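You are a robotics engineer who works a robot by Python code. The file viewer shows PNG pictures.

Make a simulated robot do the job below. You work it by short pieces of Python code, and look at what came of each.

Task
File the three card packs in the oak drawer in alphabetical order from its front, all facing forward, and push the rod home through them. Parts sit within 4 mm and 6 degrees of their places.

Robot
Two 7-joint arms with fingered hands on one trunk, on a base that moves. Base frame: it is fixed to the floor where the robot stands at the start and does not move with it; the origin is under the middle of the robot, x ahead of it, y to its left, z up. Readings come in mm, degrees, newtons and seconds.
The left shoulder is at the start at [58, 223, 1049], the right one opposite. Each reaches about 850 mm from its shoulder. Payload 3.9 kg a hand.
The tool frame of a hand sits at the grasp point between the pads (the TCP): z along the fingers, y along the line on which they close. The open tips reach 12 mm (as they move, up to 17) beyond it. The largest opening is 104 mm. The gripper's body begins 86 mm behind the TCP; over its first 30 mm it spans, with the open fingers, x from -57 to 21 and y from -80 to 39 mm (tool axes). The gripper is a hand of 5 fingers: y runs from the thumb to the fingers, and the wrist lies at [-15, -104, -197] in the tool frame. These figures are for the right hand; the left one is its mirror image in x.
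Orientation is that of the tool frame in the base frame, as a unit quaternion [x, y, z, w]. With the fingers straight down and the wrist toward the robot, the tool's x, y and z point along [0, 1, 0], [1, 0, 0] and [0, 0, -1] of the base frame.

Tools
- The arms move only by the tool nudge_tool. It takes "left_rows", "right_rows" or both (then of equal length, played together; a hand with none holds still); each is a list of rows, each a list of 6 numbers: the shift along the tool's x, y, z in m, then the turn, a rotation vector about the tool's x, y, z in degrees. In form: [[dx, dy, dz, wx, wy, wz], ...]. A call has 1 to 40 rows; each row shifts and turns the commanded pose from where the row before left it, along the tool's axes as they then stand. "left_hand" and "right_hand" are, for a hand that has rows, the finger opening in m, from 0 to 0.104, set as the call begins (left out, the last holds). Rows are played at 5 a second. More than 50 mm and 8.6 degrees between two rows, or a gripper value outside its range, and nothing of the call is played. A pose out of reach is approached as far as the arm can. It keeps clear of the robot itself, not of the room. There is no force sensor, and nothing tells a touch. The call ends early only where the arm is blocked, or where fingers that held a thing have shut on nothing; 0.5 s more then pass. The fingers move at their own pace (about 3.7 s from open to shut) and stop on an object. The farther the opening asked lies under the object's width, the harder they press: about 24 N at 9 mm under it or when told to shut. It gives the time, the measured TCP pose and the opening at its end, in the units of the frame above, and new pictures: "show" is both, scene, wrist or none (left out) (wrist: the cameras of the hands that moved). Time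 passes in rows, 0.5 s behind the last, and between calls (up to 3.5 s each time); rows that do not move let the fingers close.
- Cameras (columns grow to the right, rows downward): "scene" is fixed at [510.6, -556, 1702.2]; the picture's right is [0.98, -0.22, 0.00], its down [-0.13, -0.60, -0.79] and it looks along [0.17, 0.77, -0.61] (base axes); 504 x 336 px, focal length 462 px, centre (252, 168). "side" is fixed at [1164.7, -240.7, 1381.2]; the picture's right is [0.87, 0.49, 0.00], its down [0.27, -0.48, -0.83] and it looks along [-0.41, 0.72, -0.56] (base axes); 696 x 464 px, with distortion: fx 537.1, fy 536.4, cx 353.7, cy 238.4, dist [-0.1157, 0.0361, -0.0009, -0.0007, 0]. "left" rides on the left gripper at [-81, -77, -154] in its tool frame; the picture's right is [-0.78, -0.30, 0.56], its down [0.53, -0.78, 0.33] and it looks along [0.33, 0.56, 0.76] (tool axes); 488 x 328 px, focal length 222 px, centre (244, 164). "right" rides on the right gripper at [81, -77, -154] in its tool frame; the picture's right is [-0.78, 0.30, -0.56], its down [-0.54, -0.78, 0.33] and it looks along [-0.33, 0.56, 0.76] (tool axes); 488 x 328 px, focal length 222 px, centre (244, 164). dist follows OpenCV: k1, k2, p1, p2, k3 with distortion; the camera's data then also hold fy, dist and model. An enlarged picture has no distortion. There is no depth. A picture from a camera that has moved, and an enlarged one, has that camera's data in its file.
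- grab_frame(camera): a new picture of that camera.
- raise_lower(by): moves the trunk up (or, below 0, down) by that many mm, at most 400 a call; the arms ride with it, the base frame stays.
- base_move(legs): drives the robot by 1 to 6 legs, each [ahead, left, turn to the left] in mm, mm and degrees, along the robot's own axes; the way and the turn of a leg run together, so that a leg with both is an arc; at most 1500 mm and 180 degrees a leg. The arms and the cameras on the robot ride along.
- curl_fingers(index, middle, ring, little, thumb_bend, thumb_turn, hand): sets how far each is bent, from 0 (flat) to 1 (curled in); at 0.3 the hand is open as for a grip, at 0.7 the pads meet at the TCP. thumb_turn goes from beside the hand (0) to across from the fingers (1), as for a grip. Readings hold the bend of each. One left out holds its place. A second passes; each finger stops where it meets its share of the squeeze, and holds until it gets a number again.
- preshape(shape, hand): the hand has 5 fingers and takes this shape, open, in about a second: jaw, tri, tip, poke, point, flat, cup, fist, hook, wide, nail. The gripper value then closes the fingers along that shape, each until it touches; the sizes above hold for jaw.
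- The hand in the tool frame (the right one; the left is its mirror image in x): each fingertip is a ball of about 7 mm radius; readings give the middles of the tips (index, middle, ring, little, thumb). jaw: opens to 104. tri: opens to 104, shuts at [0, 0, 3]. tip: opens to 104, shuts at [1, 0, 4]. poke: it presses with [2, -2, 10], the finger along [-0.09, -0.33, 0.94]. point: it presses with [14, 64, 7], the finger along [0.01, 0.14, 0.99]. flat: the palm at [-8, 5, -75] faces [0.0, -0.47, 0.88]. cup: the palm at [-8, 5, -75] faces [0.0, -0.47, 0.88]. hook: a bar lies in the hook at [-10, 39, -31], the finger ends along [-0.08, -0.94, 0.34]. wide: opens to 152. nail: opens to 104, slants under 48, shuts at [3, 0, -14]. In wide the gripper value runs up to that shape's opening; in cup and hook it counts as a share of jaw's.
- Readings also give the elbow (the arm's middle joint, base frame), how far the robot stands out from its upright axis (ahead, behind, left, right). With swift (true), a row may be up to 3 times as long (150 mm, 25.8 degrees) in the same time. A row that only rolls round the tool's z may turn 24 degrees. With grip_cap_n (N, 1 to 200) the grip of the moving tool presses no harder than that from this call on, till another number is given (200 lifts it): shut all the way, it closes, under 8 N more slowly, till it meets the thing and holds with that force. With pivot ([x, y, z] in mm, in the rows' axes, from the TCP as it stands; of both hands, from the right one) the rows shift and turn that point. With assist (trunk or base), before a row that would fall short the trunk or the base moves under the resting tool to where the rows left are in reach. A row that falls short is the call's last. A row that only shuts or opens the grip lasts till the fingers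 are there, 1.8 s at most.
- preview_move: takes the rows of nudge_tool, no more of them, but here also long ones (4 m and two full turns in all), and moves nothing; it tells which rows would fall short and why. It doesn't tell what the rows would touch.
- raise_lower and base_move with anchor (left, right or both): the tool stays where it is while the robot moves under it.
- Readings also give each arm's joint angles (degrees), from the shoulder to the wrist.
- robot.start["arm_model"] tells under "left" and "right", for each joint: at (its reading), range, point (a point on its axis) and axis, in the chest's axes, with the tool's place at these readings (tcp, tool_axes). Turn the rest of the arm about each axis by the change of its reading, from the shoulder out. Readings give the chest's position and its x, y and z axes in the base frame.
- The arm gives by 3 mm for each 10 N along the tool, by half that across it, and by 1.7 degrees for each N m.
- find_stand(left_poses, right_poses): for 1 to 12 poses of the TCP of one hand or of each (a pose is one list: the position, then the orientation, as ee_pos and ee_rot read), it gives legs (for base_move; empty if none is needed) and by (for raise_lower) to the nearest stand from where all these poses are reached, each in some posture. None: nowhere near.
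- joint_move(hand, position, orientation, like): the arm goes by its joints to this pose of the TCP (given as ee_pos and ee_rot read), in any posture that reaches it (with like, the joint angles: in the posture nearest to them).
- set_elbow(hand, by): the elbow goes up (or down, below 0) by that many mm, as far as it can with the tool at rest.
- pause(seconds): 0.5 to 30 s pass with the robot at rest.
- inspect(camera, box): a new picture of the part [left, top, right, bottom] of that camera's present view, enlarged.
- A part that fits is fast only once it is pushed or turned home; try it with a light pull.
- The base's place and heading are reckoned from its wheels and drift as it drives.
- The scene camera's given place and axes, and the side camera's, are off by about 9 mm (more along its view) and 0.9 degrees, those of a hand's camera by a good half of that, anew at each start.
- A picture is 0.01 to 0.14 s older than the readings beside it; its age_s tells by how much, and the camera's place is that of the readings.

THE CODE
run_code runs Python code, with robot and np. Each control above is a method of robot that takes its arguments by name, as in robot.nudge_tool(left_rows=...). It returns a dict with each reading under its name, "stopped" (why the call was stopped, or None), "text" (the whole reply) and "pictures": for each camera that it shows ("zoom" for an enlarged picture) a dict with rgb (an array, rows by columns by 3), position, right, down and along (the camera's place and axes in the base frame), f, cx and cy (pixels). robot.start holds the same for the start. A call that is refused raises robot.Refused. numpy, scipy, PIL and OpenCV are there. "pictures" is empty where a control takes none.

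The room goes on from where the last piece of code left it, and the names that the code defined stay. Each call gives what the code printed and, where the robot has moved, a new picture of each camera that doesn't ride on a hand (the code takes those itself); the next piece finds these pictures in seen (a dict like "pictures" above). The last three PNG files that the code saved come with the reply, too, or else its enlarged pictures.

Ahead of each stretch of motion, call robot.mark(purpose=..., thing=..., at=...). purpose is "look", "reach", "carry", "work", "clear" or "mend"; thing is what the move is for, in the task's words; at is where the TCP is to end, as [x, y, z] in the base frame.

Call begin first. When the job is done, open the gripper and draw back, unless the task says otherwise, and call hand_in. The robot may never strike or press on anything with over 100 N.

Request:
begin()

```text
The code runs in /workdir/runs/start0.
time: 0.0
left_ee_pos: [294.1, 433.1, 974.4]
left_ee_rot: [0.707, 0.707, 0.0, 0.0]
left_width: 103.4
left_shape: jaw
left_bend: [0.3, 0.3, 0.3, 0.3, 0.3, 0.97]
left_fingertips: [[-6.5, 58.0, 3.5], [11.1, 58.2, 4.0], [28.1, 59.8, -0.4], [42.7, 57.6, -18.7], [0.0, -59.2, 2.2]]
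left_joint angles: [-33.3, 67.0, 87.5, 133.4, 91.7, -97.5, 20.5]
left_elbow: [-16.7, 532.2, 967.7]
right_ee_pos: [481.5, 52.0, 983.6]
right_ee_rot: [0.707, 0.707, -0.001, -0.001]
right_width: 103.6
right_shape: jaw
right_bend: [0.3, 0.3, 0.3, 0.3, 0.3, 0.97]
right_fingertips: [[6.0, 57.6, 3.1], [-10.4, 58.8, 4.1], [-28.4, 59.4, -0.1], [-42.9, 57.2, -19.1], [0.0, -59.0, 1.8]]
right_joint angles: [102.6, 7.7, -68.7, 101.4, -122.0, 109.5, -98.4]
right_elbow: [385.6, -246.7, 1075.8]
trunk travel left (down, up): [-174.0, 218.0]
robot x, y, heading: [-0.9, -1.1, -0.2]
stands out: [558.0, 425.0, 597.0, 309.0]
chest position: [18.3, 2.2, 1055.5]
chest axes: [[0.9855, -0.0004, -0.1695], [0.0, 1.0, -0.0022], [0.1695, 0.0021, 0.9855]]
at 0 s; pictures: scene, side
```

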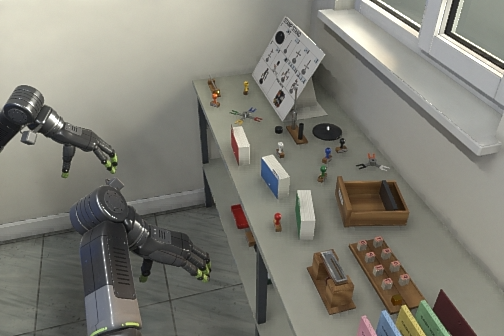

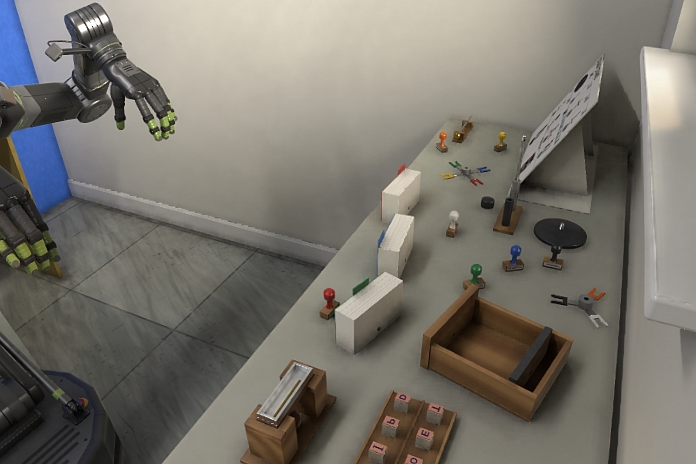

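```python
print(robot.start.keys())
print(robot.start['arm_model'])
from PIL import Image
r=robot.inspect(camera='scene', box=[215,110,425,250]); print(r['text']); z=r['pictures']['zoom']; print({k:v for k,v in z.items() if k!='rgb'}, z['rgb'].shape)
r=robot.inspect(camera='side', box=[310,150,610,430]); z=r['pictures']['zoom']; print({k:v for k,v in z.items() if k!='rgb'}, z['rgb'].shape)
```

```text
dict_keys(['stopped', 'text', 'time', 'left_ee_pos', 'left_ee_rot', 'left_width', 'left_shape', 'left_bend', 'left_fingertips', 'left_joint angles', 'left_elbow', 'right_ee_pos', 'right_ee_rot', 'right_width', 'right_shape', 'right_bend', 'right_fingertips', 'right_joint angles', 'right_elbow', 'trunk travel left (down, up)', 'robot x, y, heading', 'stands out', 'chest position', 'chest axes', 'pictures', 'arm_model'])
{'left': {'at': [-33.28, 67.04, 87.46, 133.4, 91.75, -97.53, 20.49], 'range': [[-66.0, 170.0], [-23.0, 147.0], [-147.0, 147.0], [2.0, 144.0], [-164.0, 164.0], [-115.0, 115.0], [-172.0, 172.0]], 'point': [[39.0, 151.3, 0.8], [39.0, 220.8, 1.0], [18.0, 311.3, -30.9], [-20.3, 530.4, -90.3], [36.3, 515.2, -10.8], [147.4, 443.0, 146.5], [187.5, 443.1, 108.8]], 'axis': [[0.0004, -1.0, -0.0021], [0.8364, 0.0015, -0.5481], [0.2141, -0.9214, 0.3243], [0.8133, -0.0157, -0.5817], [-0.5402, 0.3509, -0.7648], [-0.2409, -0.9353, -0.259], [-0.7286, -0.0021, 0.685]], 'slides': [False, False, False, False, False, False, False], 'tcp': [283.8, 428.6, -30.2], 'tool_axes': [[0.0012, 1.0, 0.0043], [0.9855, -0.0019, 0.1696], [0.1697, 0.004, -0.9855]]}, 'right': {'at': [102.58, 7.65, -68.75, 101.38, -121.99, 109.54, -98.4], 'range': [[-66.0, 170.0], [-23.0, 147.0], [-147.0, 147.0], [2.0, 144.0], [-164.0, 164.0], [-115.0, 115.0], [-172.0, 172.0]], 'point': [[39.2, -155.8, 0.2], [39.2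, -225.3, 0.0], [134.2, -238.4, 21.3], [356.9, -250.5, 78.5], [361.5, -159.4, 116.5], [330.6, 32.0, 184.9], [370.7, 32.2, 147.2]], 'axis': [[0.0004, -1.0, -0.0021], [0.2185, 0.0022, -0.9758], [0.9672, -0.1333, 0.2163], [-0.2506, -0.3613, 0.8981], [-0.15, 0.931, 0.3327], [-0.6784, 0.1478, -0.7197], [0.728, 0.003, -0.6856]], 'slides': [False, False, False, False, False, False, False], 'tcp': [466.9, 47.8, 8.1], 'tool_axes': [[-0.0009, 1.0, 0.0034], [0.9857, 0.0003, 0.1688], [0.1688, 0.0035, -0.9856]]}}
2.40 times; it has an f, cx and cy of its own
{'position': array([ 510.6, -556. , 1702.2]), 'right': array([ 0.9764, -0.2158,  0.    ]), 'down': array([-0.1325, -0.5993, -0.7895]), 'along': array([ 0.1704,  0.7709, -0.6138]), 'f': 1107.8, 'cx': 88.8, 'cy': 139.2, 'age_s': 0.101} (336, 504, 3)
{'position': array([1164.7, -240.7, 1381.2]), 'right': array([0.8713, 0.4908, 0.    ]), 'down': array([ 0.2729, -0.4845, -0.8311]), 'along': array([-0.4079,  0.7241, -0.5561]), 'f': 847.8, 'cx': 171.9, 'cy': 143.6, 'age_s': 0.093} (460, 696, 3)
at 0 s; pictures: 002_zoom.png, 003_zoom.png
```

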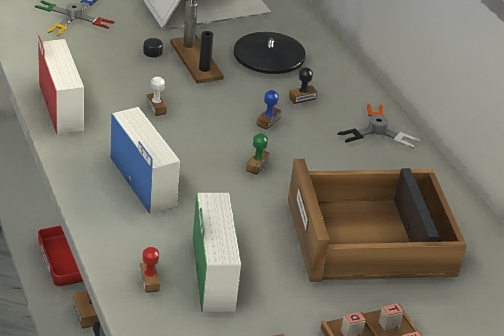

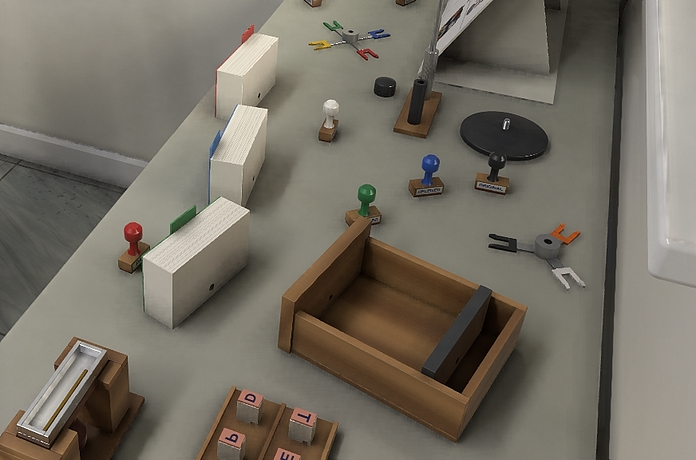

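```python
def zoom(cam, box, name=None):
    r=robot.inspect(camera=cam, box=box); z=r['pictures']['zoom']
    if name: Image.fromarray(z['rgb']).save(name)
    return z
z1=zoom('side',[425,105,515,165],'a.png')
z2=zoom('scene',[195,70,279,126],'b.png')
z3=zoom('side',[230,350,350,464],'c.png')
```

```text
at 0 s; pictures: a.png, b.png, c.png
```

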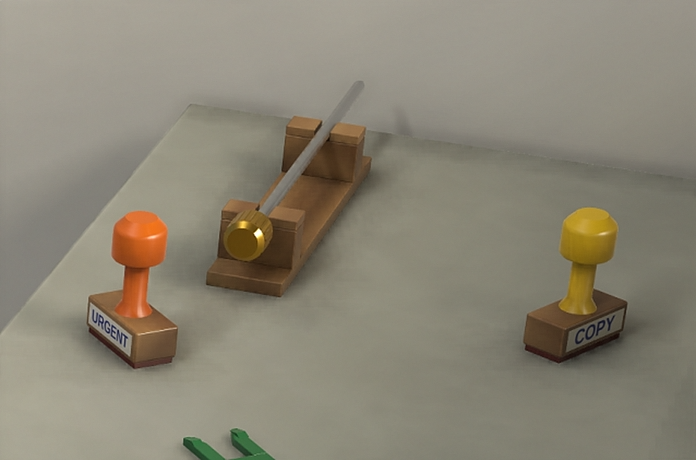

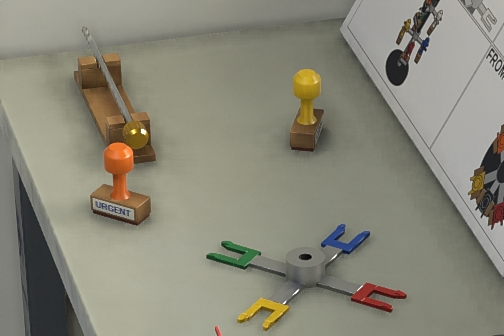

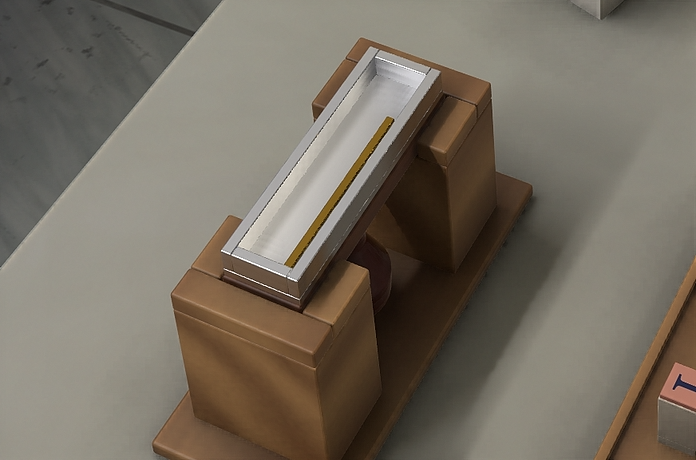

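```python
zs={}
zs['s_red']=zoom('scene',[205,115,289,171],'a.png')
zs['s_blue']=zoom('scene',[235,147,319,203],'b.png')
zs['s_green']=zoom('scene',[265,186,349,242],'c.png')
```

```text
at 0 s; pictures: a.png, b.png, c.png
```

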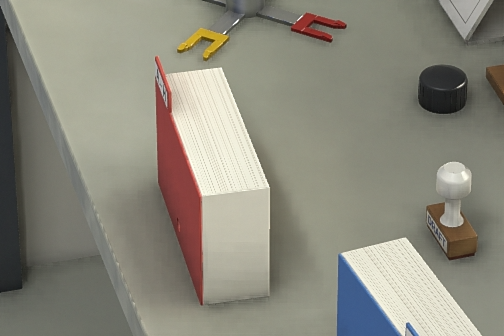

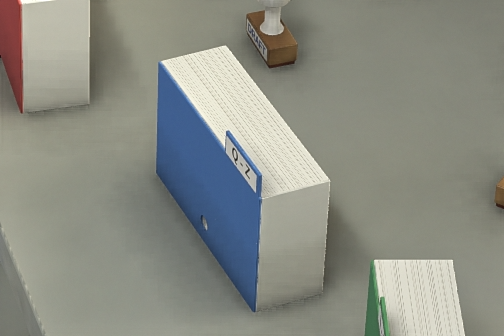

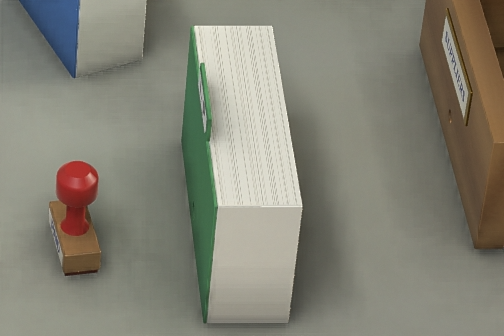

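```python
zs['d_red']=zoom('side',[345,155,461,232],'a.png')
zs['d_blue']=zoom('side',[340,207,456,284],'b.png')
zs['d_green']=zoom('side',[305,266,443,358],'c.png')
```

```text
at 0 s; pictures: a.png, b.png, c.png
```

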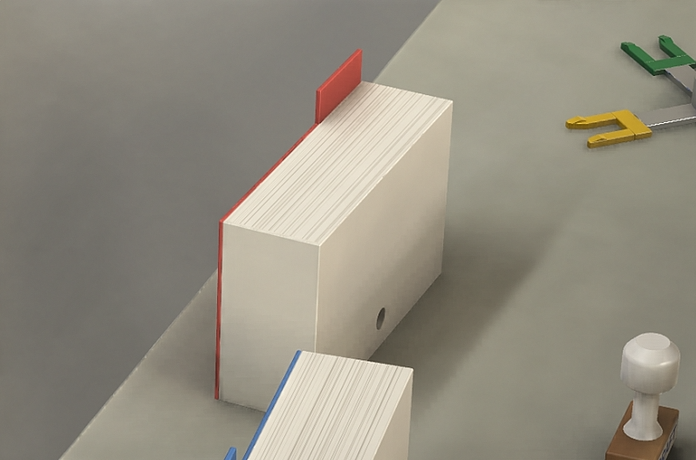

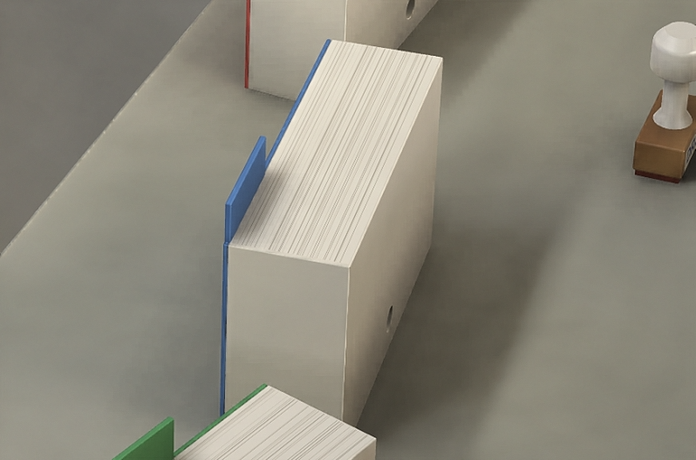

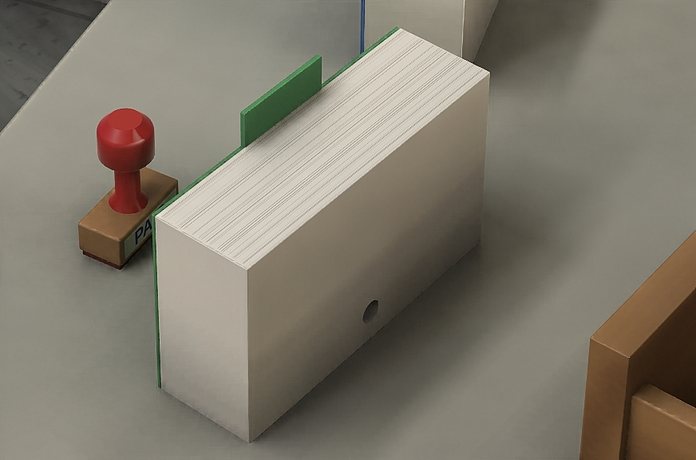

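```python
zs['d_dr']=zoom('side',[390,280,600,420],'a.png')
zs['s_dr']=zoom('scene',[325,168,421,232],'b.png')
L=robot.grab_frame(camera='left')['pictures']['left']; R=robot.grab_frame(camera='right')['pictures']['right']
Image.fromarray(np.vstack([L['rgb'],R['rgb']])).resize((976,1312),Image.LANCZOS).save('c.png')
```

```text
at 0 s; pictures: a.png, b.png, c.png
```

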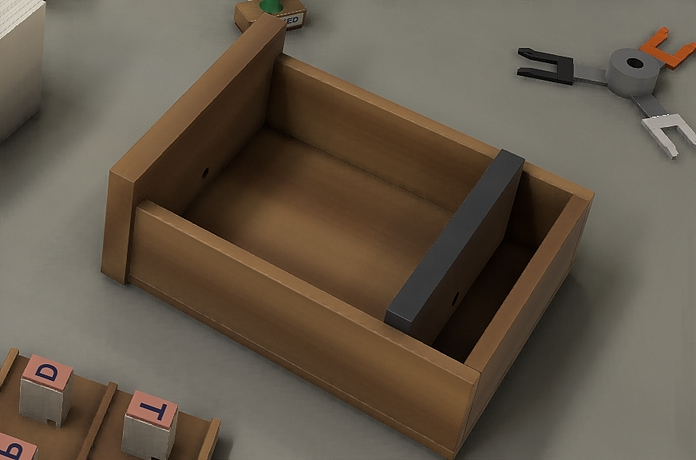

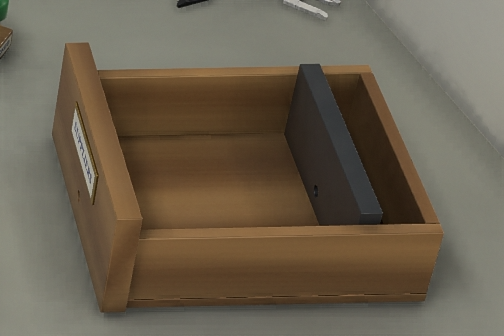

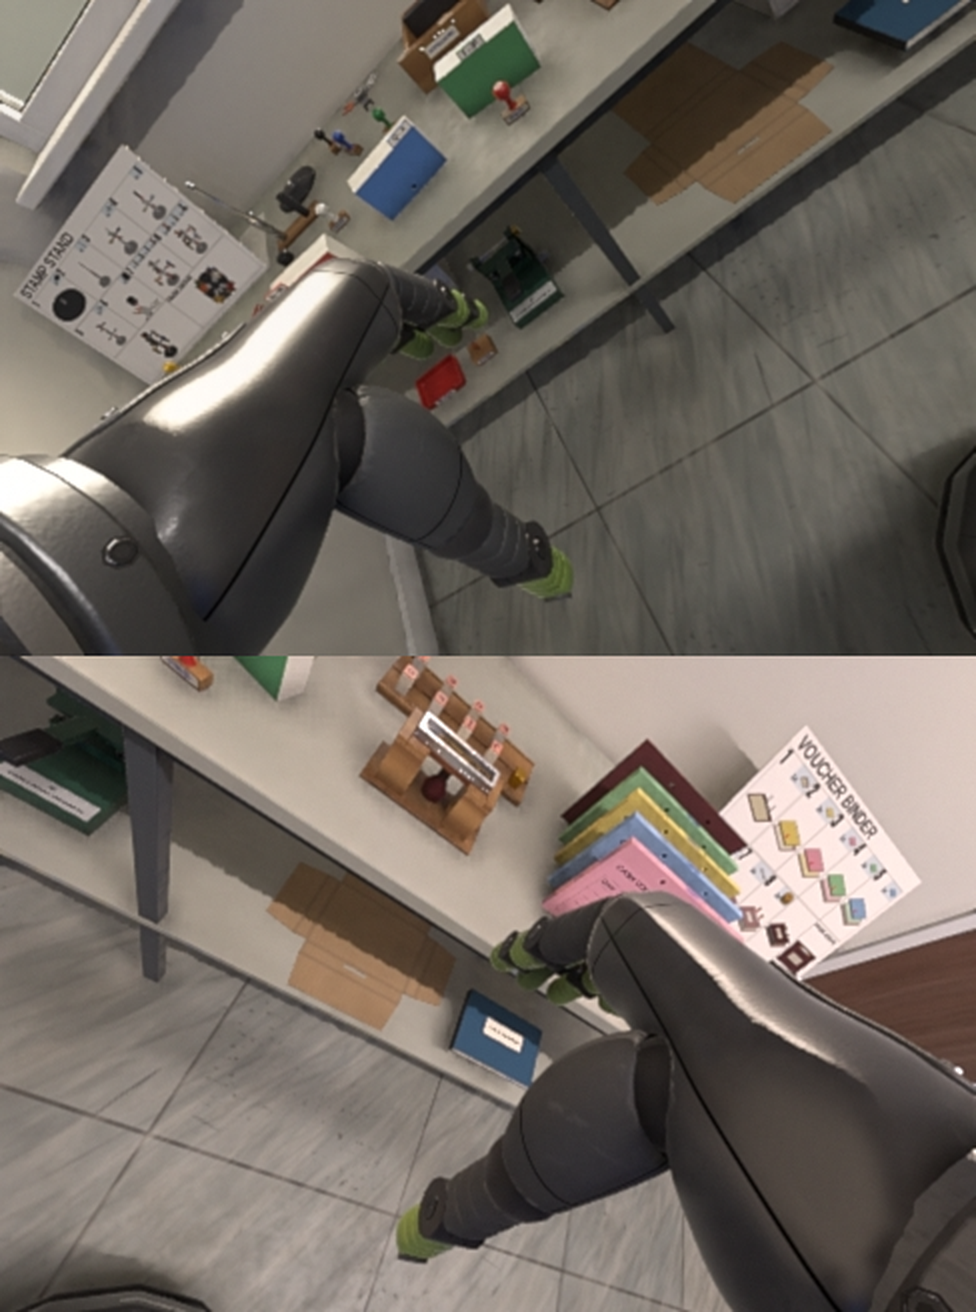

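```python
zs['l_green']=zoom('left',[195,0,285,62],'a.png')
zs['l_blue']=zoom('left',[155,52,245,112],'b.png')
zs['l_red']=zoom('left',[105,105,195,165],'c.png')
for k in ['l_green']: print({a:b for a,b in zs[k].items() if a!='rgb'})
```

```text
{'position': array([ 216.7,  351.2, 1127.3]), 'right': array([-0.2978, -0.7753, -0.5569]), 'down': array([-0.7761,  0.5364, -0.3316]), 'along': array([ 0.5558,  0.3335, -0.7615]), 'f': 1176.8, 'cx': 265.2, 'cy': 867.6, 'age_s': 0.108}
at 0 s; pictures: a.png, b.png, c.png
```

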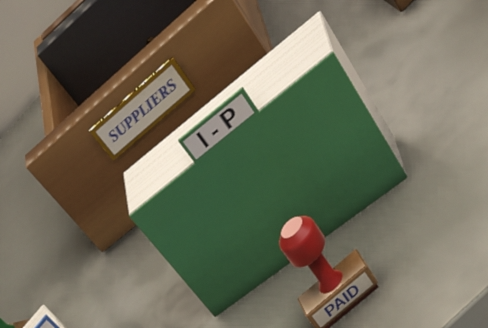

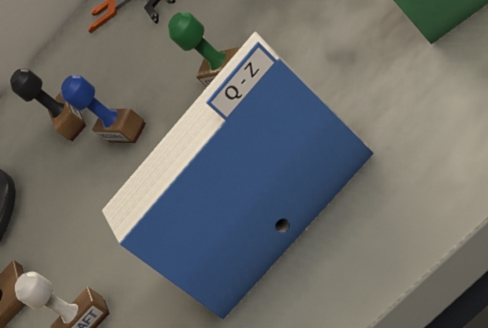

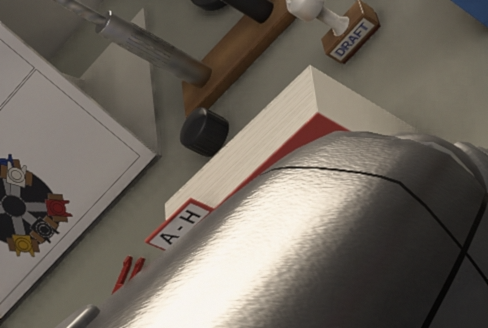

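```python
from scipy.spatial.transform import Rotation as Rot
from scipy.optimize import least_squares
def camR(z): return np.array([z['right'],z['down'],z['along']])
def proj(z,P,corr=None):
    P=np.atleast_2d(P).astype(float); R=camR(z); p=np.array(z['position'],float)
    q=(P-p)@R.T
    if corr is not None:
        q=Rot.from_rotvec(np.radians(corr[3:])).apply(q-corr[:3])
    return np.c_[z['f']*q[:,0]/q[:,2]+z['cx'], z['f']*q[:,1]/q[:,2]+z['cy']]
def ray(z,uv,corr=None):
    d=np.array([(uv[0]-z['cx'])/z['f'],(uv[1]-z['cy'])/z['f'],1.0]); R=camR(z); p=np.array(z['position'],float)
    if corr is not None:
        d=Rot.from_rotvec(np.radians(corr[3:])).inv().apply(d); p=p+np.linalg.solve(R,corr[:3])
    d=np.linalg.solve(R,d)
    return p,d/np.linalg.norm(d)
def tri(rs):
    A=np.zeros((3,3));b=np.zeros(3)
    for p,d in rs:
        M=np.eye(3)-np.outer(d,d);A+=M;b+=M@p
    x=np.linalg.solve(A,b)
    return x,[float(np.linalg.norm(np.cross(x-p,d))) for p,d in rs]
zs['d_rod']=z1; zs['s_rod']=z2
obs={
's_red':{'r_tnr':(269,187),'r_tnf':(201,196),'r_bnf':(202,304),'r_bnr':(269,295),'r_tfr':(222,68)},
'd_red':{'r_tnr':(319,245),'r_tnf':(219,221),'r_tfr':(453,100),'r_bfr':(442,273),'r_bnf':(215,399)},
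's_blue':{'b_tnr':(329,181),'b_tnf':(259,198),'b_bnf':(254,311),'b_bnr':(323,291),'b_tfr':(225,45),'b_tff':(159,63),'b_bff':(156,175),'b_hole':(204,222)},
'd_blue':{'b_tnr':(349,267),'b_tnf':(224,244),'b_tfr':(442,57),'b_tff':(327,40),'b_bfr':(432,245)},
's_green':{'g_tnr':(302,206),'g_tnf':(215,207),'g_bnf':(205,322),'g_bnr':(288,322),'g_tfr':(272,26),'g_tff':(191,26)},
'd_green':{'g_tnr':(247,269),'g_tnf':(153,214),'g_bnf':(159,387),'g_bnr':(250,442),'g_tfr':(490,72),'g_tff':(397,27),'g_bfr':(480,243)},
'l_green':{'g_tnr':(321,12),'g_tnf':(333,53),'g_bnf':(407,176),'g_bff':(216,316),'g_tff':(130,215),'g_tfr':(124,175)},
'l_blue':{'b_tnr':(256,32),'b_tnf':(280,58),'b_bnf':(373,153),'b_bff':(223,319),'b_tff':(120,243),'b_tfr':(103,211),'b_hole':(282,225)},
'l_red':{'r_tnr':(310,66),'r_tnf':(318,114)},
'd_dr':{'p_tno':(109,170),'p_tni':(133,182),'p_tfo':(264,13),'p_tfi':(286,21),'p_bno':(101,272),'p_bni':(125,284),'k_tn':(480,373),'k_tf':(595,193),'f_nf':(386,309),'f_nr':(410,322),'f_ff':(502,149),'f_fr':(525,159)},
's_dr':{'p_tno':(117,220),'p_tni':(142,219),'p_tfo':(65,43),'p_tfi':(88,42),'p_bno':(103,313),'p_bni':(126,311),'k_tn':(442,224),'k_tf':(369,65),'f_nf':(361,213),'f_nr':(382,212),'f_ff':(300,64),'f_fr':(319,64)},
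'd_rod':{'rod_tip':(360,82),'knob':(243,243),'urg':(139,218),'copy':(591,216)},
's_rod':{'rod_tip':(85,29),'knob':(138,137),'urg':(118,148),'copy':(307,74)},
}
names=sorted({n for o in obs.values() for n in o})
for n in names:
    rs=[ray(zs[k],o[n]) for k,o in obs.items() if n in o]
    if len(rs)>1:
        x,e=tri(rs); print(n,x.round(1),np.round(e,1))
```

```text
b_bff [801.7 621.8 721.6] [2.2 2.2]
b_bnf [823.6 492.6 725.4] [3.8 3.8]
b_hole [812.6 556.9 736.6] [3.4 3.4]
b_tff [787.9 609.  814.7] [11.3  8.8  7. ]
b_tfr [826.6 617.4 814.2] [11.4  9.1  7.5]
b_tnf [811.8 484.6 814.5] [9.7 7.7 6.7]
b_tnr [850.6 492.6 813.3] [10.   8.2  6.8]
copy [ 855.8 1113.5  824.6] [3.7 3.7]
f_ff [1128.1  416.   820.2] [4.8 4.8]
f_fr [1139.2  414.3  819.9] [5.1 5.1]
f_nf [1107.   294.8  816.6] [4.1 4.1]
f_nr [1118.1  292.5  817. ] [4. 4.]
g_bnf [829.1 303.6 736.6] [8.5 6.  5.8]
g_bnr [870.2 283.  753.7] [2. 2.]
g_tff [854.1 427.7 813.6] [9.2 7.5 6.4]
g_tfr [893.2 421.1 812.3] [9.7 8.2 6.7]
g_tnf [828.9 303.4 812.9] [8.3 6.6 5.9]
g_tnr [867.7 295.8 812.4] [8.6 6.8 6.3]
k_tf [1172.5  415.6  812.4] [5.2 5.2]
k_tn [1150.5  285.   809.9] [5. 5.]
knob [ 735.4 1098.1  796.8] [1.9 1.9]
p_bni [985.7 306.2 756.8] [3.5 3.5]
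p_bno [972.6 307.  757.4] [3.5 3.5]
p_tfi [1009.7  447.5  830.8] [3.7 3.7]
p_tfo [997.1 450.6 829.4] [3.4 3.4]
p_tni [984.7 304.4 826.7] [3.1 3.1]
p_tno [971.7 306.8 826.3] [3. 3.]
r_bnf [731.1 648.3 762.6] [1.3 1.3]
r_tfr [767.8 766.8 840.2] [2.5 2.5]
r_tnf [724.3 677.4 815.2] [12.7  9.1  7.8]
r_tnr [763.5 678.8 814.9] [12.3  9.2  7.6]
rod_tip [ 723.4 1259.5  801.5] [3.7 3.7]
urg [ 714.2 1040.9  822.4] [2.5 2.5]
at 0 s; pictures: none, as the robot has not moved
```

```python
def Rz(a):
    a=np.radians(a); return np.array([[np.cos(a),-np.sin(a),0],[np.sin(a),np.cos(a),0],[0,0,1]])
# parameters
P0=dict(z0=750,W=127,H=77,T=40,hh=12,
 rx=745,ry=740,ra=0,bx=820,by=550,ba=11,gx=860,gy=362,ga=-11,
 dx=984,dy=378,da=-10,pw=146,ph=72,pt=13,dl=180,dw=133,dh=55,fx=135,ft=11,fw=123,fh=62)
for c in ['scene','side','left','right']:
    for i in range(6): P0[c+str(i)]=0.
free={'rod_tip':[723,1259,801],'knob':[735,1098,797],'urg':[714,1041,822],'copy':[856,1113,824]}
for n,v in free.items():
    for i in range(3): P0[n+str(i)]=v[i]
def cam_of(k): return {'s':'scene','d':'side','l':'left','r':'right'}[k[0]]
def corr(P,c): return np.array([P[c+str(i)] for i in range(6)])
def pt(P,n):
    if n+'0' in P: return np.array([P[n+str(i)] for i in range(3)])
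    o,s=n.split('_')
    if o in ('r','g','b'):
        if s=='hole': l=[-P['T']/2,0,P['hh']]
        elif s=='holer': l=[P['T']/2,0,P['hh']]
        else: l=[P['T']/2*(1 if s[2]=='r' else -1),P['W']/2*(1 if s[1]=='f' else -1),P['H']*(s[0]=='t')]
        return Rz(P[o+'a'])@np.array(l)+[P[o+'x'],P[o+'y'],P['z0']]
    if o=='p':
        if s=='holeo': l=[0,0,P['dhh']]
        elif s=='holei': l=[P['pt'],0,P['dhh']]
        else: l=[P['pt']*(s[2]=='i'),P['pw']/2*(1 if s[1]=='f' else -1),P['ph']*(s[0]=='t')]
    if o=='k': l=[P['dl'],P['dw']/2*(1 if s[1]=='f' else -1),P['dh']*(s[0]=='t')]
    if o=='f':
        if s=='holef': l=[P['fx'],0,P['dhh']]
        elif s=='holer': l=[P['fx']+P['ft'],0,P['dhh']]
        else: l=[P['fx']+P['ft']*(s[1]=='r'),P['fw']/2*(1 if s[0]=='f' else -1),P['fh']]
    return Rz(P['da'])@np.array(l)+[P['dx'],P['dy'],P['z0']]
P0['dhh']=18
obs['d_dr'].update({'p_holei':(206,173),'f_holer':(456,299)})
obs['s_dr'].update({'p_holeo':(78,196),'f_holef':(316,190),'k_bn':(425,301),'p_bfo':(52,132)})
obs['d_red']['r_holer']=(381,318); obs['d_green']['g_holer']=(370,311); obs['d_blue']['b_holer']=(390,319)
obs['l_green'].update({'p_tfo':(26,166),'p_bfo':(101,251)})
def fit(P0,obs,verbose=True,extra=None):
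    keys=list(P0)
    def res(v,show=False):
        P=dict(zip(keys,v)); r=[]
        for k,o in obs.items():
            X=np.array([pt(P,n) for n in o]); uv=np.array(list(o.values()),float)
            e=(proj(zs[k],X,corr(P,cam_of(k)))-uv)
            if show: print(k,{n:tuple(np.round(x,1).tolist()) for n,x in zip(o,e) if np.abs(x).max()>2.0})
            r+=list(e.ravel()/1.2)
        for c,s in [('scene',1),('side',1),('left',.55),('right',.55)]:
            r+=list(corr(P,c)/(np.array([5,5,8,.52,.52,.52])*s))
        if extra: r+=list(extra(P))
        return np.array(r)
    s=least_squares(res,np.array([P0[k] for k in keys],float),loss='soft_l1',f_scale=2)
    C=np.linalg.pinv(s.jac.T@s.jac)
    if verbose:
        res(s.x,True)
        print(', '.join(f'{k}={v:.1f}±{np.sqrt(C[i,i]):.1f}' for i,(k,v) in enumerate(zip(keys,s.x))))
    return dict(zip(keys,s.x))
P=fit(P0,obs)
```

```text
s_red {}
d_red {}
s_blue {'b_bff': (1.1, -2.8)}
d_blue {}
s_green {}
d_green {'g_bfr': (0.6, -2.9)}
l_green {'g_tfr': (0.0, -3.1)}
l_blue {}
l_red {}
d_dr {}
s_dr {'p_bno': (-2.5, -0.2), 'k_tf': (2.9, -0.6), 'k_bn': (-2.3, -5.2)}
d_rod {}
s_rod {'knob': (-0.2, 2.1)}
z0=739.6±4.2, W=126.6±0.8, H=75.9±0.5, T=39.5±0.3, hh=12.0±0.3, rx=736.8±4.5, ry=740.7±4.9, ra=1.1±0.3, bx=813.5±4.3, by=550.1±4.1, ba=11.0±0.3, gx=855.3±4.0, gy=360.8±3.5, ga=-11.4±0.3, dx=978.5±4.6, dy=397.4±3.8, da=-9.8±0.2, pw=152.0±1.1, ph=70.6±0.6, pt=13.4±0.4, dl=182.9±1.2, dw=138.0±1.3, dh=54.7±0.8, fx=137.7±0.9, ft=11.6±0.4, fw=129.2±1.0, fh=60.0±0.7, scene0=-3.2±3.8, scene1=6.4±3.4, scene2=-3.5±6.0, scene3=-0.2±0.1, scene4=0.5±0.2, scene5=0.4±0.2, side0=3.1±3.9, side1=2.0±3.4, side2=7.4±5.4, side3=0.1±0.1, side4=0.2±0.2, side5=-0.8±0.1, left0=-1.6±2.6, left1=-0.9±2.7, left2=-2.9±3.6, left3=-0.3±0.2, left4=-0.0±0.2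, left5=0.1±0.2, right0=-0.0±2.8, right1=0.0±2.7, right2=-0.0±4.4, right3=-0.0±0.3, right4=-0.0±0.3, right5=0.0±0.3, rod_tip0=706.2±6.3, rod_tip1=1334.3±9.1, rod_tip2=765.7±4.5, knob0=719.6±5.8, knob1=1157.8±7.8, knob2=763.9±4.4, urg0=698.3±5.5, urg1=1096.7±7.3, urg2=792.3±4.2, copy0=844.7±6.2, copy1=1178.7±7.9, copy2=790.7±4.3, dhh=18.3±0.6
at 0 s; pictures: none, as the robot has not moved
```

```python
zs['s_all']=zoom('scene',[170,60,504,336],'a.png')
zs['d_base']=zoom('side',[0,230,350,464],'b.png')
zs['d_all']=zoom('side',[180,100,696,464],'c.png')
def onz(k,uv,z):
    p,d=ray(zs[k],uv,corr(P,cam_of(k))); return p+d*(z-p[2])/d[2]
zs['l_0']=L; zs['r_0']=R
for uv in [(25,0),(245,137)]: print('edge r',onz('r_0',uv,740))
for uv in [(357,0),(215,140)]: print('edge l',onz('l_0',uv,740))
print('leg foot l',onz('l_0',(334,165),0),'leg foot r',onz('r_0',(77,162),0))
print('corner',onz('d_rod',(188,104),740), onz('d_rod',(0,340),740))
```

```text
edge r [715.53007515 441.18724809 740.        ]
edge r [763.6199273  -16.29099771 740.        ]
edge l [698.01576991 125.00259589 740.        ]
edge l [625.09748262 575.27266079 740.        ]
leg foot l [715.87347685 372.31972335   0.        ] leg foot r [731.26562604 378.54567806   0.        ]
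corner [ 629.66316824 1343.01037964  740.        ] [ 652.62856403 1081.37959298  740.        ]
at 0 s; pictures: a.png, b.png, c.png
```

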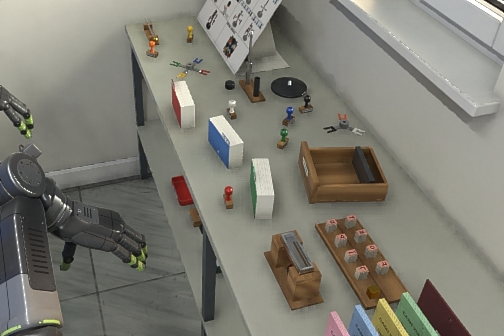

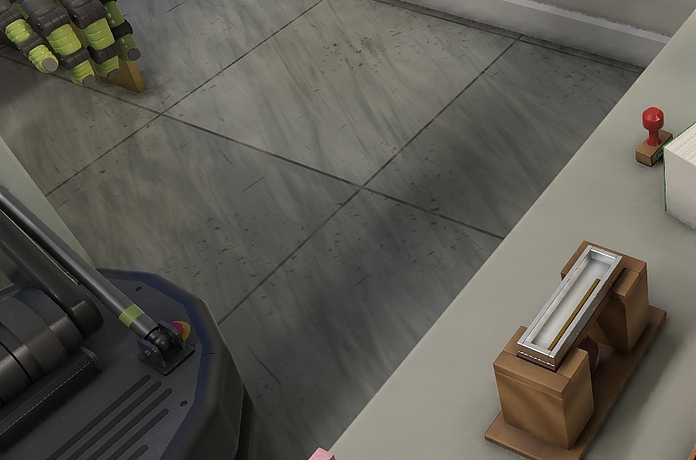

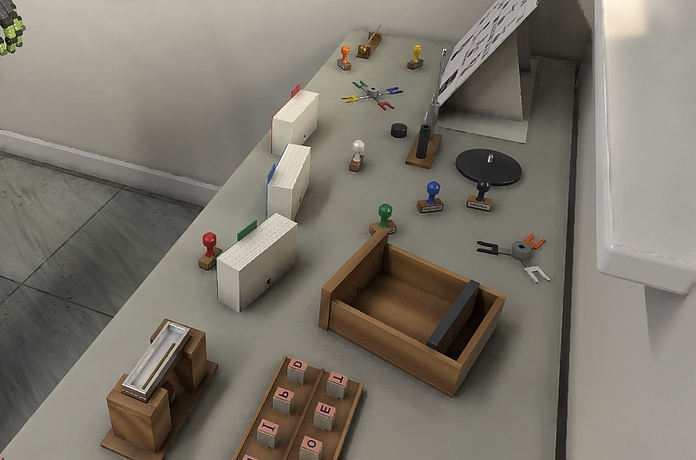

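```python
np.set_printoptions(precision=1,suppress=True)
def T2(*kv):
    return tri([ray(zs[k],uv,corr(P,cam_of(k))) for k,uv in kv])
for uv in [(0,455),(221,187),(356,32)]: print('edge',onz('d_all',uv,740))
for uv in [(555,455),(575,62)]: print('back edge',onz('d_all',uv,740))
for uv in [(0,152),(205,207)]: print('wall foot',onz('d_all',uv,0))
for uv in [(110,268),(165,278),(205,300),(243,385)]: print('base top',[onz('d_base',uv,h) for h in (200,250,300)])
print('base l',[onz('l_0',(470,250),h) for h in (50,150,250)])
print('red stamp',T2(('d_all',(209,236)),('s_all',(228,188))))
print('green stamp',T2(('d_all',(385,207)),('s_all',(285,130))))
print('white stamp',T2(('d_all',(358,143)),('s_all',(234,102))))
print('blue stamp',T2(('d_all',(433,185)),('s_all',(291,108))))
print('black stamp',T2(('d_all',(484,183)),('s_all',(306,96))))
print('black post',T2(('d_all',(426,125)),('s_all',(257,78))))
print('stick holder',T2(('d_all',(168,320)),('s_all',(282,233))))
print('sill', [onz('d_all',(598,268),h) for h in (1000,1050,1100)])
zs['s_0']=robot.grab_frame(camera='scene')['pictures']['scene']
zs['d_0']=zoom('side',[0,0,696,464],'a.png')
Image.fromarray(zs['s_0']['rgb']).resize((1008,672),Image.LANCZOS).save('b.png')
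```

```text
edge [735.3 -11.6 740. ]
edge [691.2 536.9 740. ]
edge [ 645.7 1322.1  740. ]
back edge [1259.8  274.5  740. ]
back edge [1173.1 1378.2  740. ]
wall foot [-789.9 1224.4    0. ]
wall foot [ 152.  1300.8    0. ]
base top [array([-168.2,  239.8,  200. ]), array([-111.5,  219.6,  250. ]), array([-54.8, 199.4, 300. ])]
base top [array([-74.1, 267.9, 200. ]), array([-21.4, 246.5, 250. ]), array([ 31.3, 225.1, 300. ])]
base top [array([ 17.1, 268.7, 200. ]), array([ 65.9, 247.3, 250. ]), array([114.7, 225.9, 300. ])]
base top [array([189.5, 194.4, 200. ]), array([231. , 176.2, 250. ]), array([272.5, 157.9, 300. ])]
base l [array([185.7, 164.3,  50. ]), array([188.5, 181.6, 150. ]), array([191.3, 198.8, 250. ])]
red stamp (array([773.9, 365. , 788.6]), [0.8853343481047804, 0.8853343481048311])
green stamp (array([975.8, 546.9, 791.8]), [0.9396730705780011, 0.9396730705778312])
white stamp (array([876.1, 698.7, 794.6]), [0.12832416071955904, 0.12832416071938413])
blue stamp (array([1024.5,  638.3,  792.5]), [1.2974994954777948, 1.2974994954780557])
black stamp (array([1093. ,  699.9,  781.8]), [2.0385697712355886, 2.0385697712354998])
black post (array([968.8, 786.1, 810.1]), [1.335407309750524, 1.3354073097504007])
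stick holder (array([837.8, 172.1, 828.8]), [0.5077018588636043, 0.5077018588635536])
sill [array([1231.1,  268.8, 1000. ]), array([1222.3,  201.8, 1050. ]), array([1213.5,  134.7, 1100. ])]
at 0 s; pictures: a.png, b.png
```

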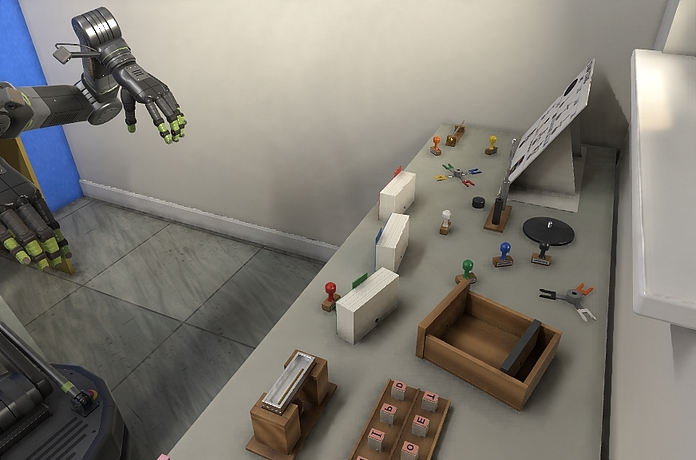

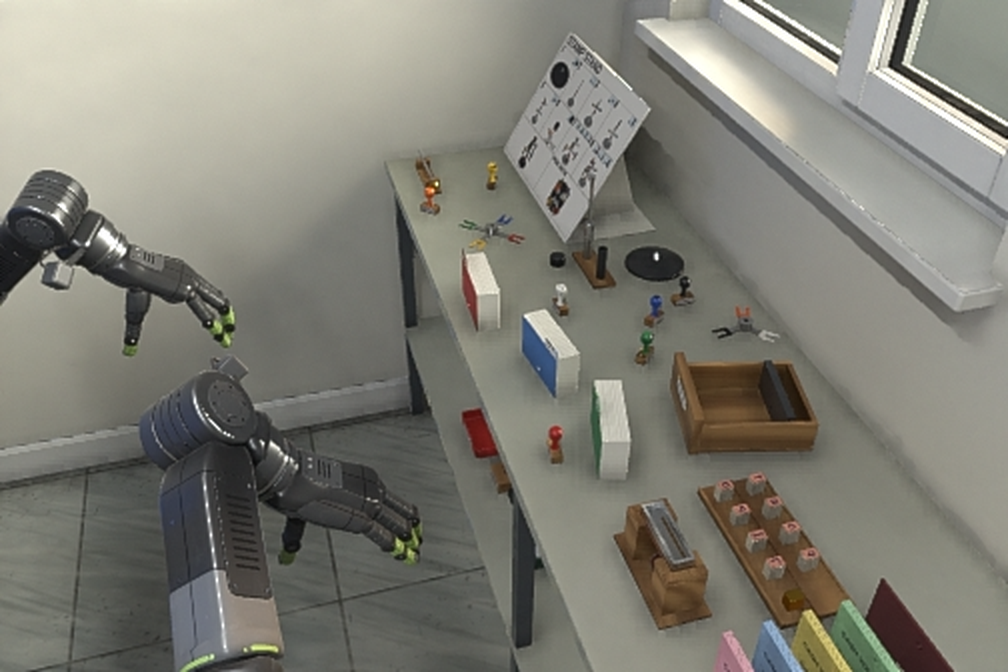

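```python
AM=robot.start['arm_model']; S=robot.start
def fk(hand,q,full=False):
    m=AM[hand]; R=np.eye(3); t=np.zeros(3); pts=[]
    for i in range(7):
        a=np.array(m['axis'][i]); p=np.array(m['point'][i])
        pts.append(R@p+t)
        Ri=Rot.from_rotvec(a/np.linalg.norm(a)*np.radians(q[i]-m['at'][i])).as_matrix()
        t=R@(p-Ri@p)+t; R=R@Ri
    tcp=R@np.array(m['tcp'])+t; A=R@np.array(m['tool_axes']).T
    return (tcp,A,pts) if full else (tcp,A)
def chest(r): return np.array(r['chest position']),np.array(r['chest axes']).T
cp,cR=chest(S)
for h in ['left','right']:
    t,A=fk(h,S[h+'_joint angles']); print(cR@t+cp,(cR@A).round(2).tolist())
def chest_at(x,y,th):
    return Rz(th)@np.array([19,3,1055.5])+[x,y,0], Rz(th)@cR
def ik(hand,pos,A,q0,ch):
    m=AM[hand]; lo,hi=np.array(m['range']).T; c,R=ch
    pl=R.T@(np.array(pos)-c); Al=R.T@A
    def f(q):
        t,B=fk(hand,q)
        return np.r_[t-pl,300*Rot.from_matrix(B@Al.T).as_rotvec(),0.01*(q-q0)]
    s=least_squares(f,np.clip(q0,lo+2.1,hi-2.1),bounds=(lo+2,hi-2))
    return s.x,np.linalg.norm(s.fun[:6]),R@fk(hand,s.x,True)[2][3]+c
def toolA(yhead,tilt_y=0,tilt_x=0):
    A=Rz(yhead)@np.array([[0,1,0],[1,0,0],[0,0,-1.]])
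    return A@Rot.from_euler('y',tilt_y,degrees=True).as_matrix()@Rot.from_euler('x',tilt_x,degrees=True).as_matrix()
def pose(p,A): return [float(v) for v in p]+[float(v) for v in Rot.from_matrix(A).as_quat()]
print(toolA(90,-30).round(2).tolist(), toolA(-90,30).round(2).tolist())
for tl in (0,15,30):
    rp=[pose([737,741,800],toolA(91,-tl)),pose([855,361,800],toolA(78.6,-tl)),pose([813,550,800],toolA(101,-tl)),pose([1094,377,806],toolA(80,-tl)),pose([1094,377,900],toolA(80,-tl))]
    lp=[pose([716,1215,764],toolA(4,tl)),pose([920,407,758],toolA(-100,tl))]
    print(tl,robot.find_stand(right_poses=rp)['text']); print(robot.find_stand(left_poses=lp)['text']); print(robot.find_stand(left_poses=lp,right_poses=rp)['text'])
zoom('scene',[40,110,130,190],'a.png');zoom('scene',[125,215,225,290],'b.png');zoom('side',[90,50,200,150],'c.png')
```

```text
[292.9 430.9 976.8] [[0.0, 1.0, 0.0], [1.0, -0.0, 0.0], [0.0, 0.0, -1.0]]
[480.   49.7 984.7] [[-0.0, 1.0, 0.0], [1.0, 0.0, 0.0], [0.0, 0.0, -1.0]]
[[-0.87, 0.0, 0.5], [0.0, 1.0, -0.0], [-0.5, 0.0, -0.87]] [[0.87, 0.0, 0.5], [0.0, -1.0, 0.0], [0.5, 0.0, -0.87]]
0 legs: [[450.0, 450.0, 0.0], [0.0, 0.0, 15.0]]
by: -100.0
legs: [[450.0, 525.0, 0.0]]
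by: 0.0
legs: [[525.0, 600.0, 0.0]]
by: 0.0
15 legs: [[375.0, 300.0, 0.0], [0.0, 0.0, 30.0]]
by: -100.0
legs: [[450.0, 525.0, 0.0]]
by: 0.0
legs: [[450.0, 525.0, 0.0]]
by: 0.0
30 legs: [[450.0, 450.0, 0.0]]
by: 0.0
legs: [[375.0, 450.0, 0.0]]
by: 0.0
legs: [[450.0, 450.0, 0.0]]
by: 0.0
at 0 s; pictures: scene, side, a.png, b.png, c.png
```

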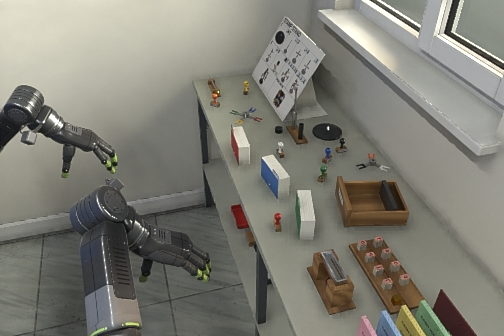

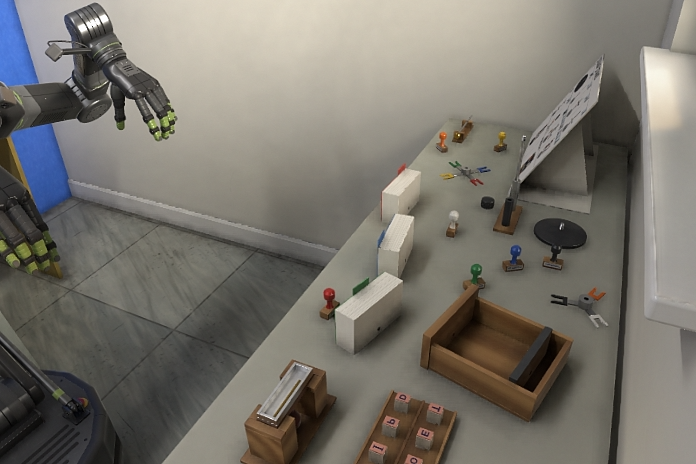

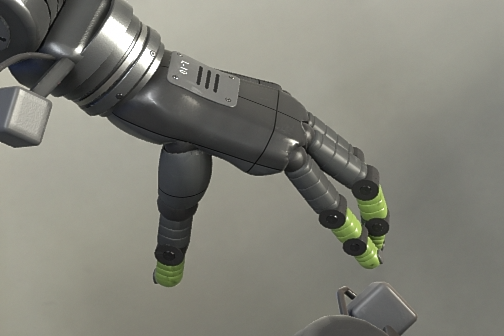

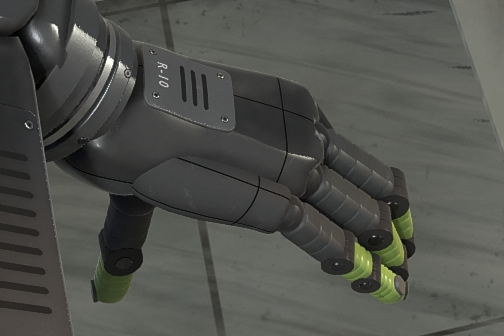

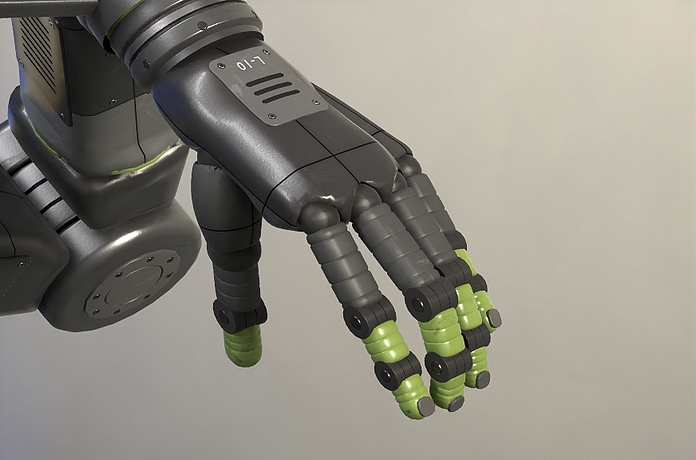

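```python
from scipy.spatial.transform import Slerp
def simulate(hand,q,ch,wps,n=6):
    t,A=fk(hand,q); p=ch[1]@t+ch[0]; A=ch[1]@A; q=np.array(q,float)
    for (p2,A2) in wps:
        sl=Slerp([0,1],Rot.from_matrix([A,A2])); em=0
        for s in np.linspace(0,1,n+1)[1:]:
            q,e,el=ik(hand,p+(np.array(p2)-p)*s,sl(s).as_matrix(),q,ch); em=max(em,e)
        print('  ',hand,np.array(p2),q.round(0),'err %.1f'%em,'elbow',el.round(0))
        p=np.array(p2,float);A=A2
for st in [(390,480,0),(385,520,4)]:
  ch=chest_at(*st); print(st)
  for tl in (15,):
    simulate('right',S['right_joint angles'],ch,[([737,741,805],toolA(91,-tl)),([1012,391,900],toolA(80,-tl)),([855,361,805],toolA(78.6,-tl)),([813,550,805],toolA(101,-tl)),([1094,377,900],toolA(80,-tl)),([1094,377,806],toolA(80,-tl))])
    simulate('left',S['left_joint angles'],ch,[([716,1215,764],toolA(4,tl)),([716,1150,860],toolA(4,tl)),([780,800,860],toolA(-50,tl)),([850,420,760],toolA(-100,tl)),([920,407,758],toolA(-100,tl)),([820,424,758],toolA(-10,0,-35)),([960,400,758],toolA(-10,0,-35))])
zs['d_rod2']=zoom('side',[440,110,494,146],'a.png'); zs['s_rod2']=zoom('scene',[196,72,238,100],'b.png')
print(zs['d_rod2']['f'],zs['s_rod2']['f'])
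```

```text
(390, 480, 0)
   right [737 741 805] [  90.  -11.  -91.   94. -123.   59. -165.] err 0.0 elbow [761. 339. 994.]
   right [1012  391  900] [ 138.   23. -145.  102.  -98.    6. -170.] err 88.7 elbow [ 699.  142. 1226.]
   right [855 361 805] [ 134.   38. -145.  121. -109.   12. -170.] err 75.0 elbow [ 676.   64. 1185.]
   right [813 550 805] [ 135.    3. -142.  109. -145.   -6. -123.] err 7.6 elbow [ 723.  255. 1228.]
   right [1094  377  900] [ 122.   17. -145.   57. -162.  -39. -106.] err 77.5 elbow [ 747.  171. 1151.]
   right [1094  377  806] [ 113.   16. -145.   56. -162.  -33. -112.] err 74.4 elbow [ 760.  176. 1107.]
   left [ 716 1215  764] [-32.  62.  54.  81.  74. -56. -33.] err 0.0 elbow [ 364. 1001.  939.]
   left [ 716 1150  860] [-36.  61.  69. 100.  70. -73. -19.] err 0.0 elbow [ 352. 1000.  946.]
   left [780 800 860] [-37.  83.  51. 134.  83. -57. -14.] err 0.0 elbow [ 439. 1031. 1024.]
   left [850 420 760] [-64. 145.  57. 116.  99. -18. -33.] err 91.3 elbow [ 718.  878. 1117.]
   left [920 407 758] [-64. 145.  57. 108. 116. -19. -52.] err 124.6 elbow [ 718.  878. 1117.]
   left [820 424 758] [-64. 145.  47. 139.  -0. -68. 123.] err 153.0 elbow [ 717.  880. 1114.]
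   left [960 400 758] [-64. 145.  51. 122.   2. -52. 120.] err 173.2 elbow [ 717.  879. 1115.]
(385, 520, 4)
   right [737 741 805] [  89.    0.  -90.  105. -125.   61. -162.] err 0.0 elbow [778. 343. 990.]
   right [1012  391  900] [ 138.   34. -145.  106. -104.   11. -170.] err 96.6 elbow [ 696.  143. 1209.]
   right [855 361 805] [ 134.   53. -145.  126. -117.   20. -170.] err 84.4 elbow [ 657.   63. 1152.]
   right [813 550 805] [ 136.   14. -145.  116. -162.   -4. -112.] err 25.4 elbow [ 730.  251. 1226.]
   right [1094  377  900] [ 119.   26. -145.   54. -162.  -44. -110.] err 91.2 elbow [ 754.  189. 1135.]
   right [1094  377  806] [ 112.   26. -145.   57. -162.  -36. -116.] err 87.3 elbow [ 763.  191. 1099.]
   left [ 716 1215  764] [-36.  68.  48.  90.  72. -51. -20.] err 0.0 elbow [ 336. 1051.  964.]
   left [ 716 1150  860] [-37.  67.  63. 108.  68. -70.  -8.] err 0.0 elbow [ 330. 1050.  966.]
   left [780 800 860] [-43. 101.  51. 135.  77. -47.   1.] err 0.0 elbow [ 472. 1070. 1085.]
   left [850 420 760] [-64. 145.  60. 118. 100. -17. -36.] err 150.4 elbow [ 684.  939. 1118.]
   left [920 407 758] [-64. 145.  60. 112. 114. -17. -51.] err 185.0 elbow [ 684.  939. 1118.]
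   left [820 424 758] [-64. 145.  52. 137.   1. -61. 120.] err 195.8 elbow [ 684.  941. 1115.]
   left [960 400 758] [-64. 145.  55. 122.   3. -47. 117.] err 226.6 elbow [ 684.  940. 1116.]
6625.6 5538.9
at 0 s; pictures: a.png, b.png
```

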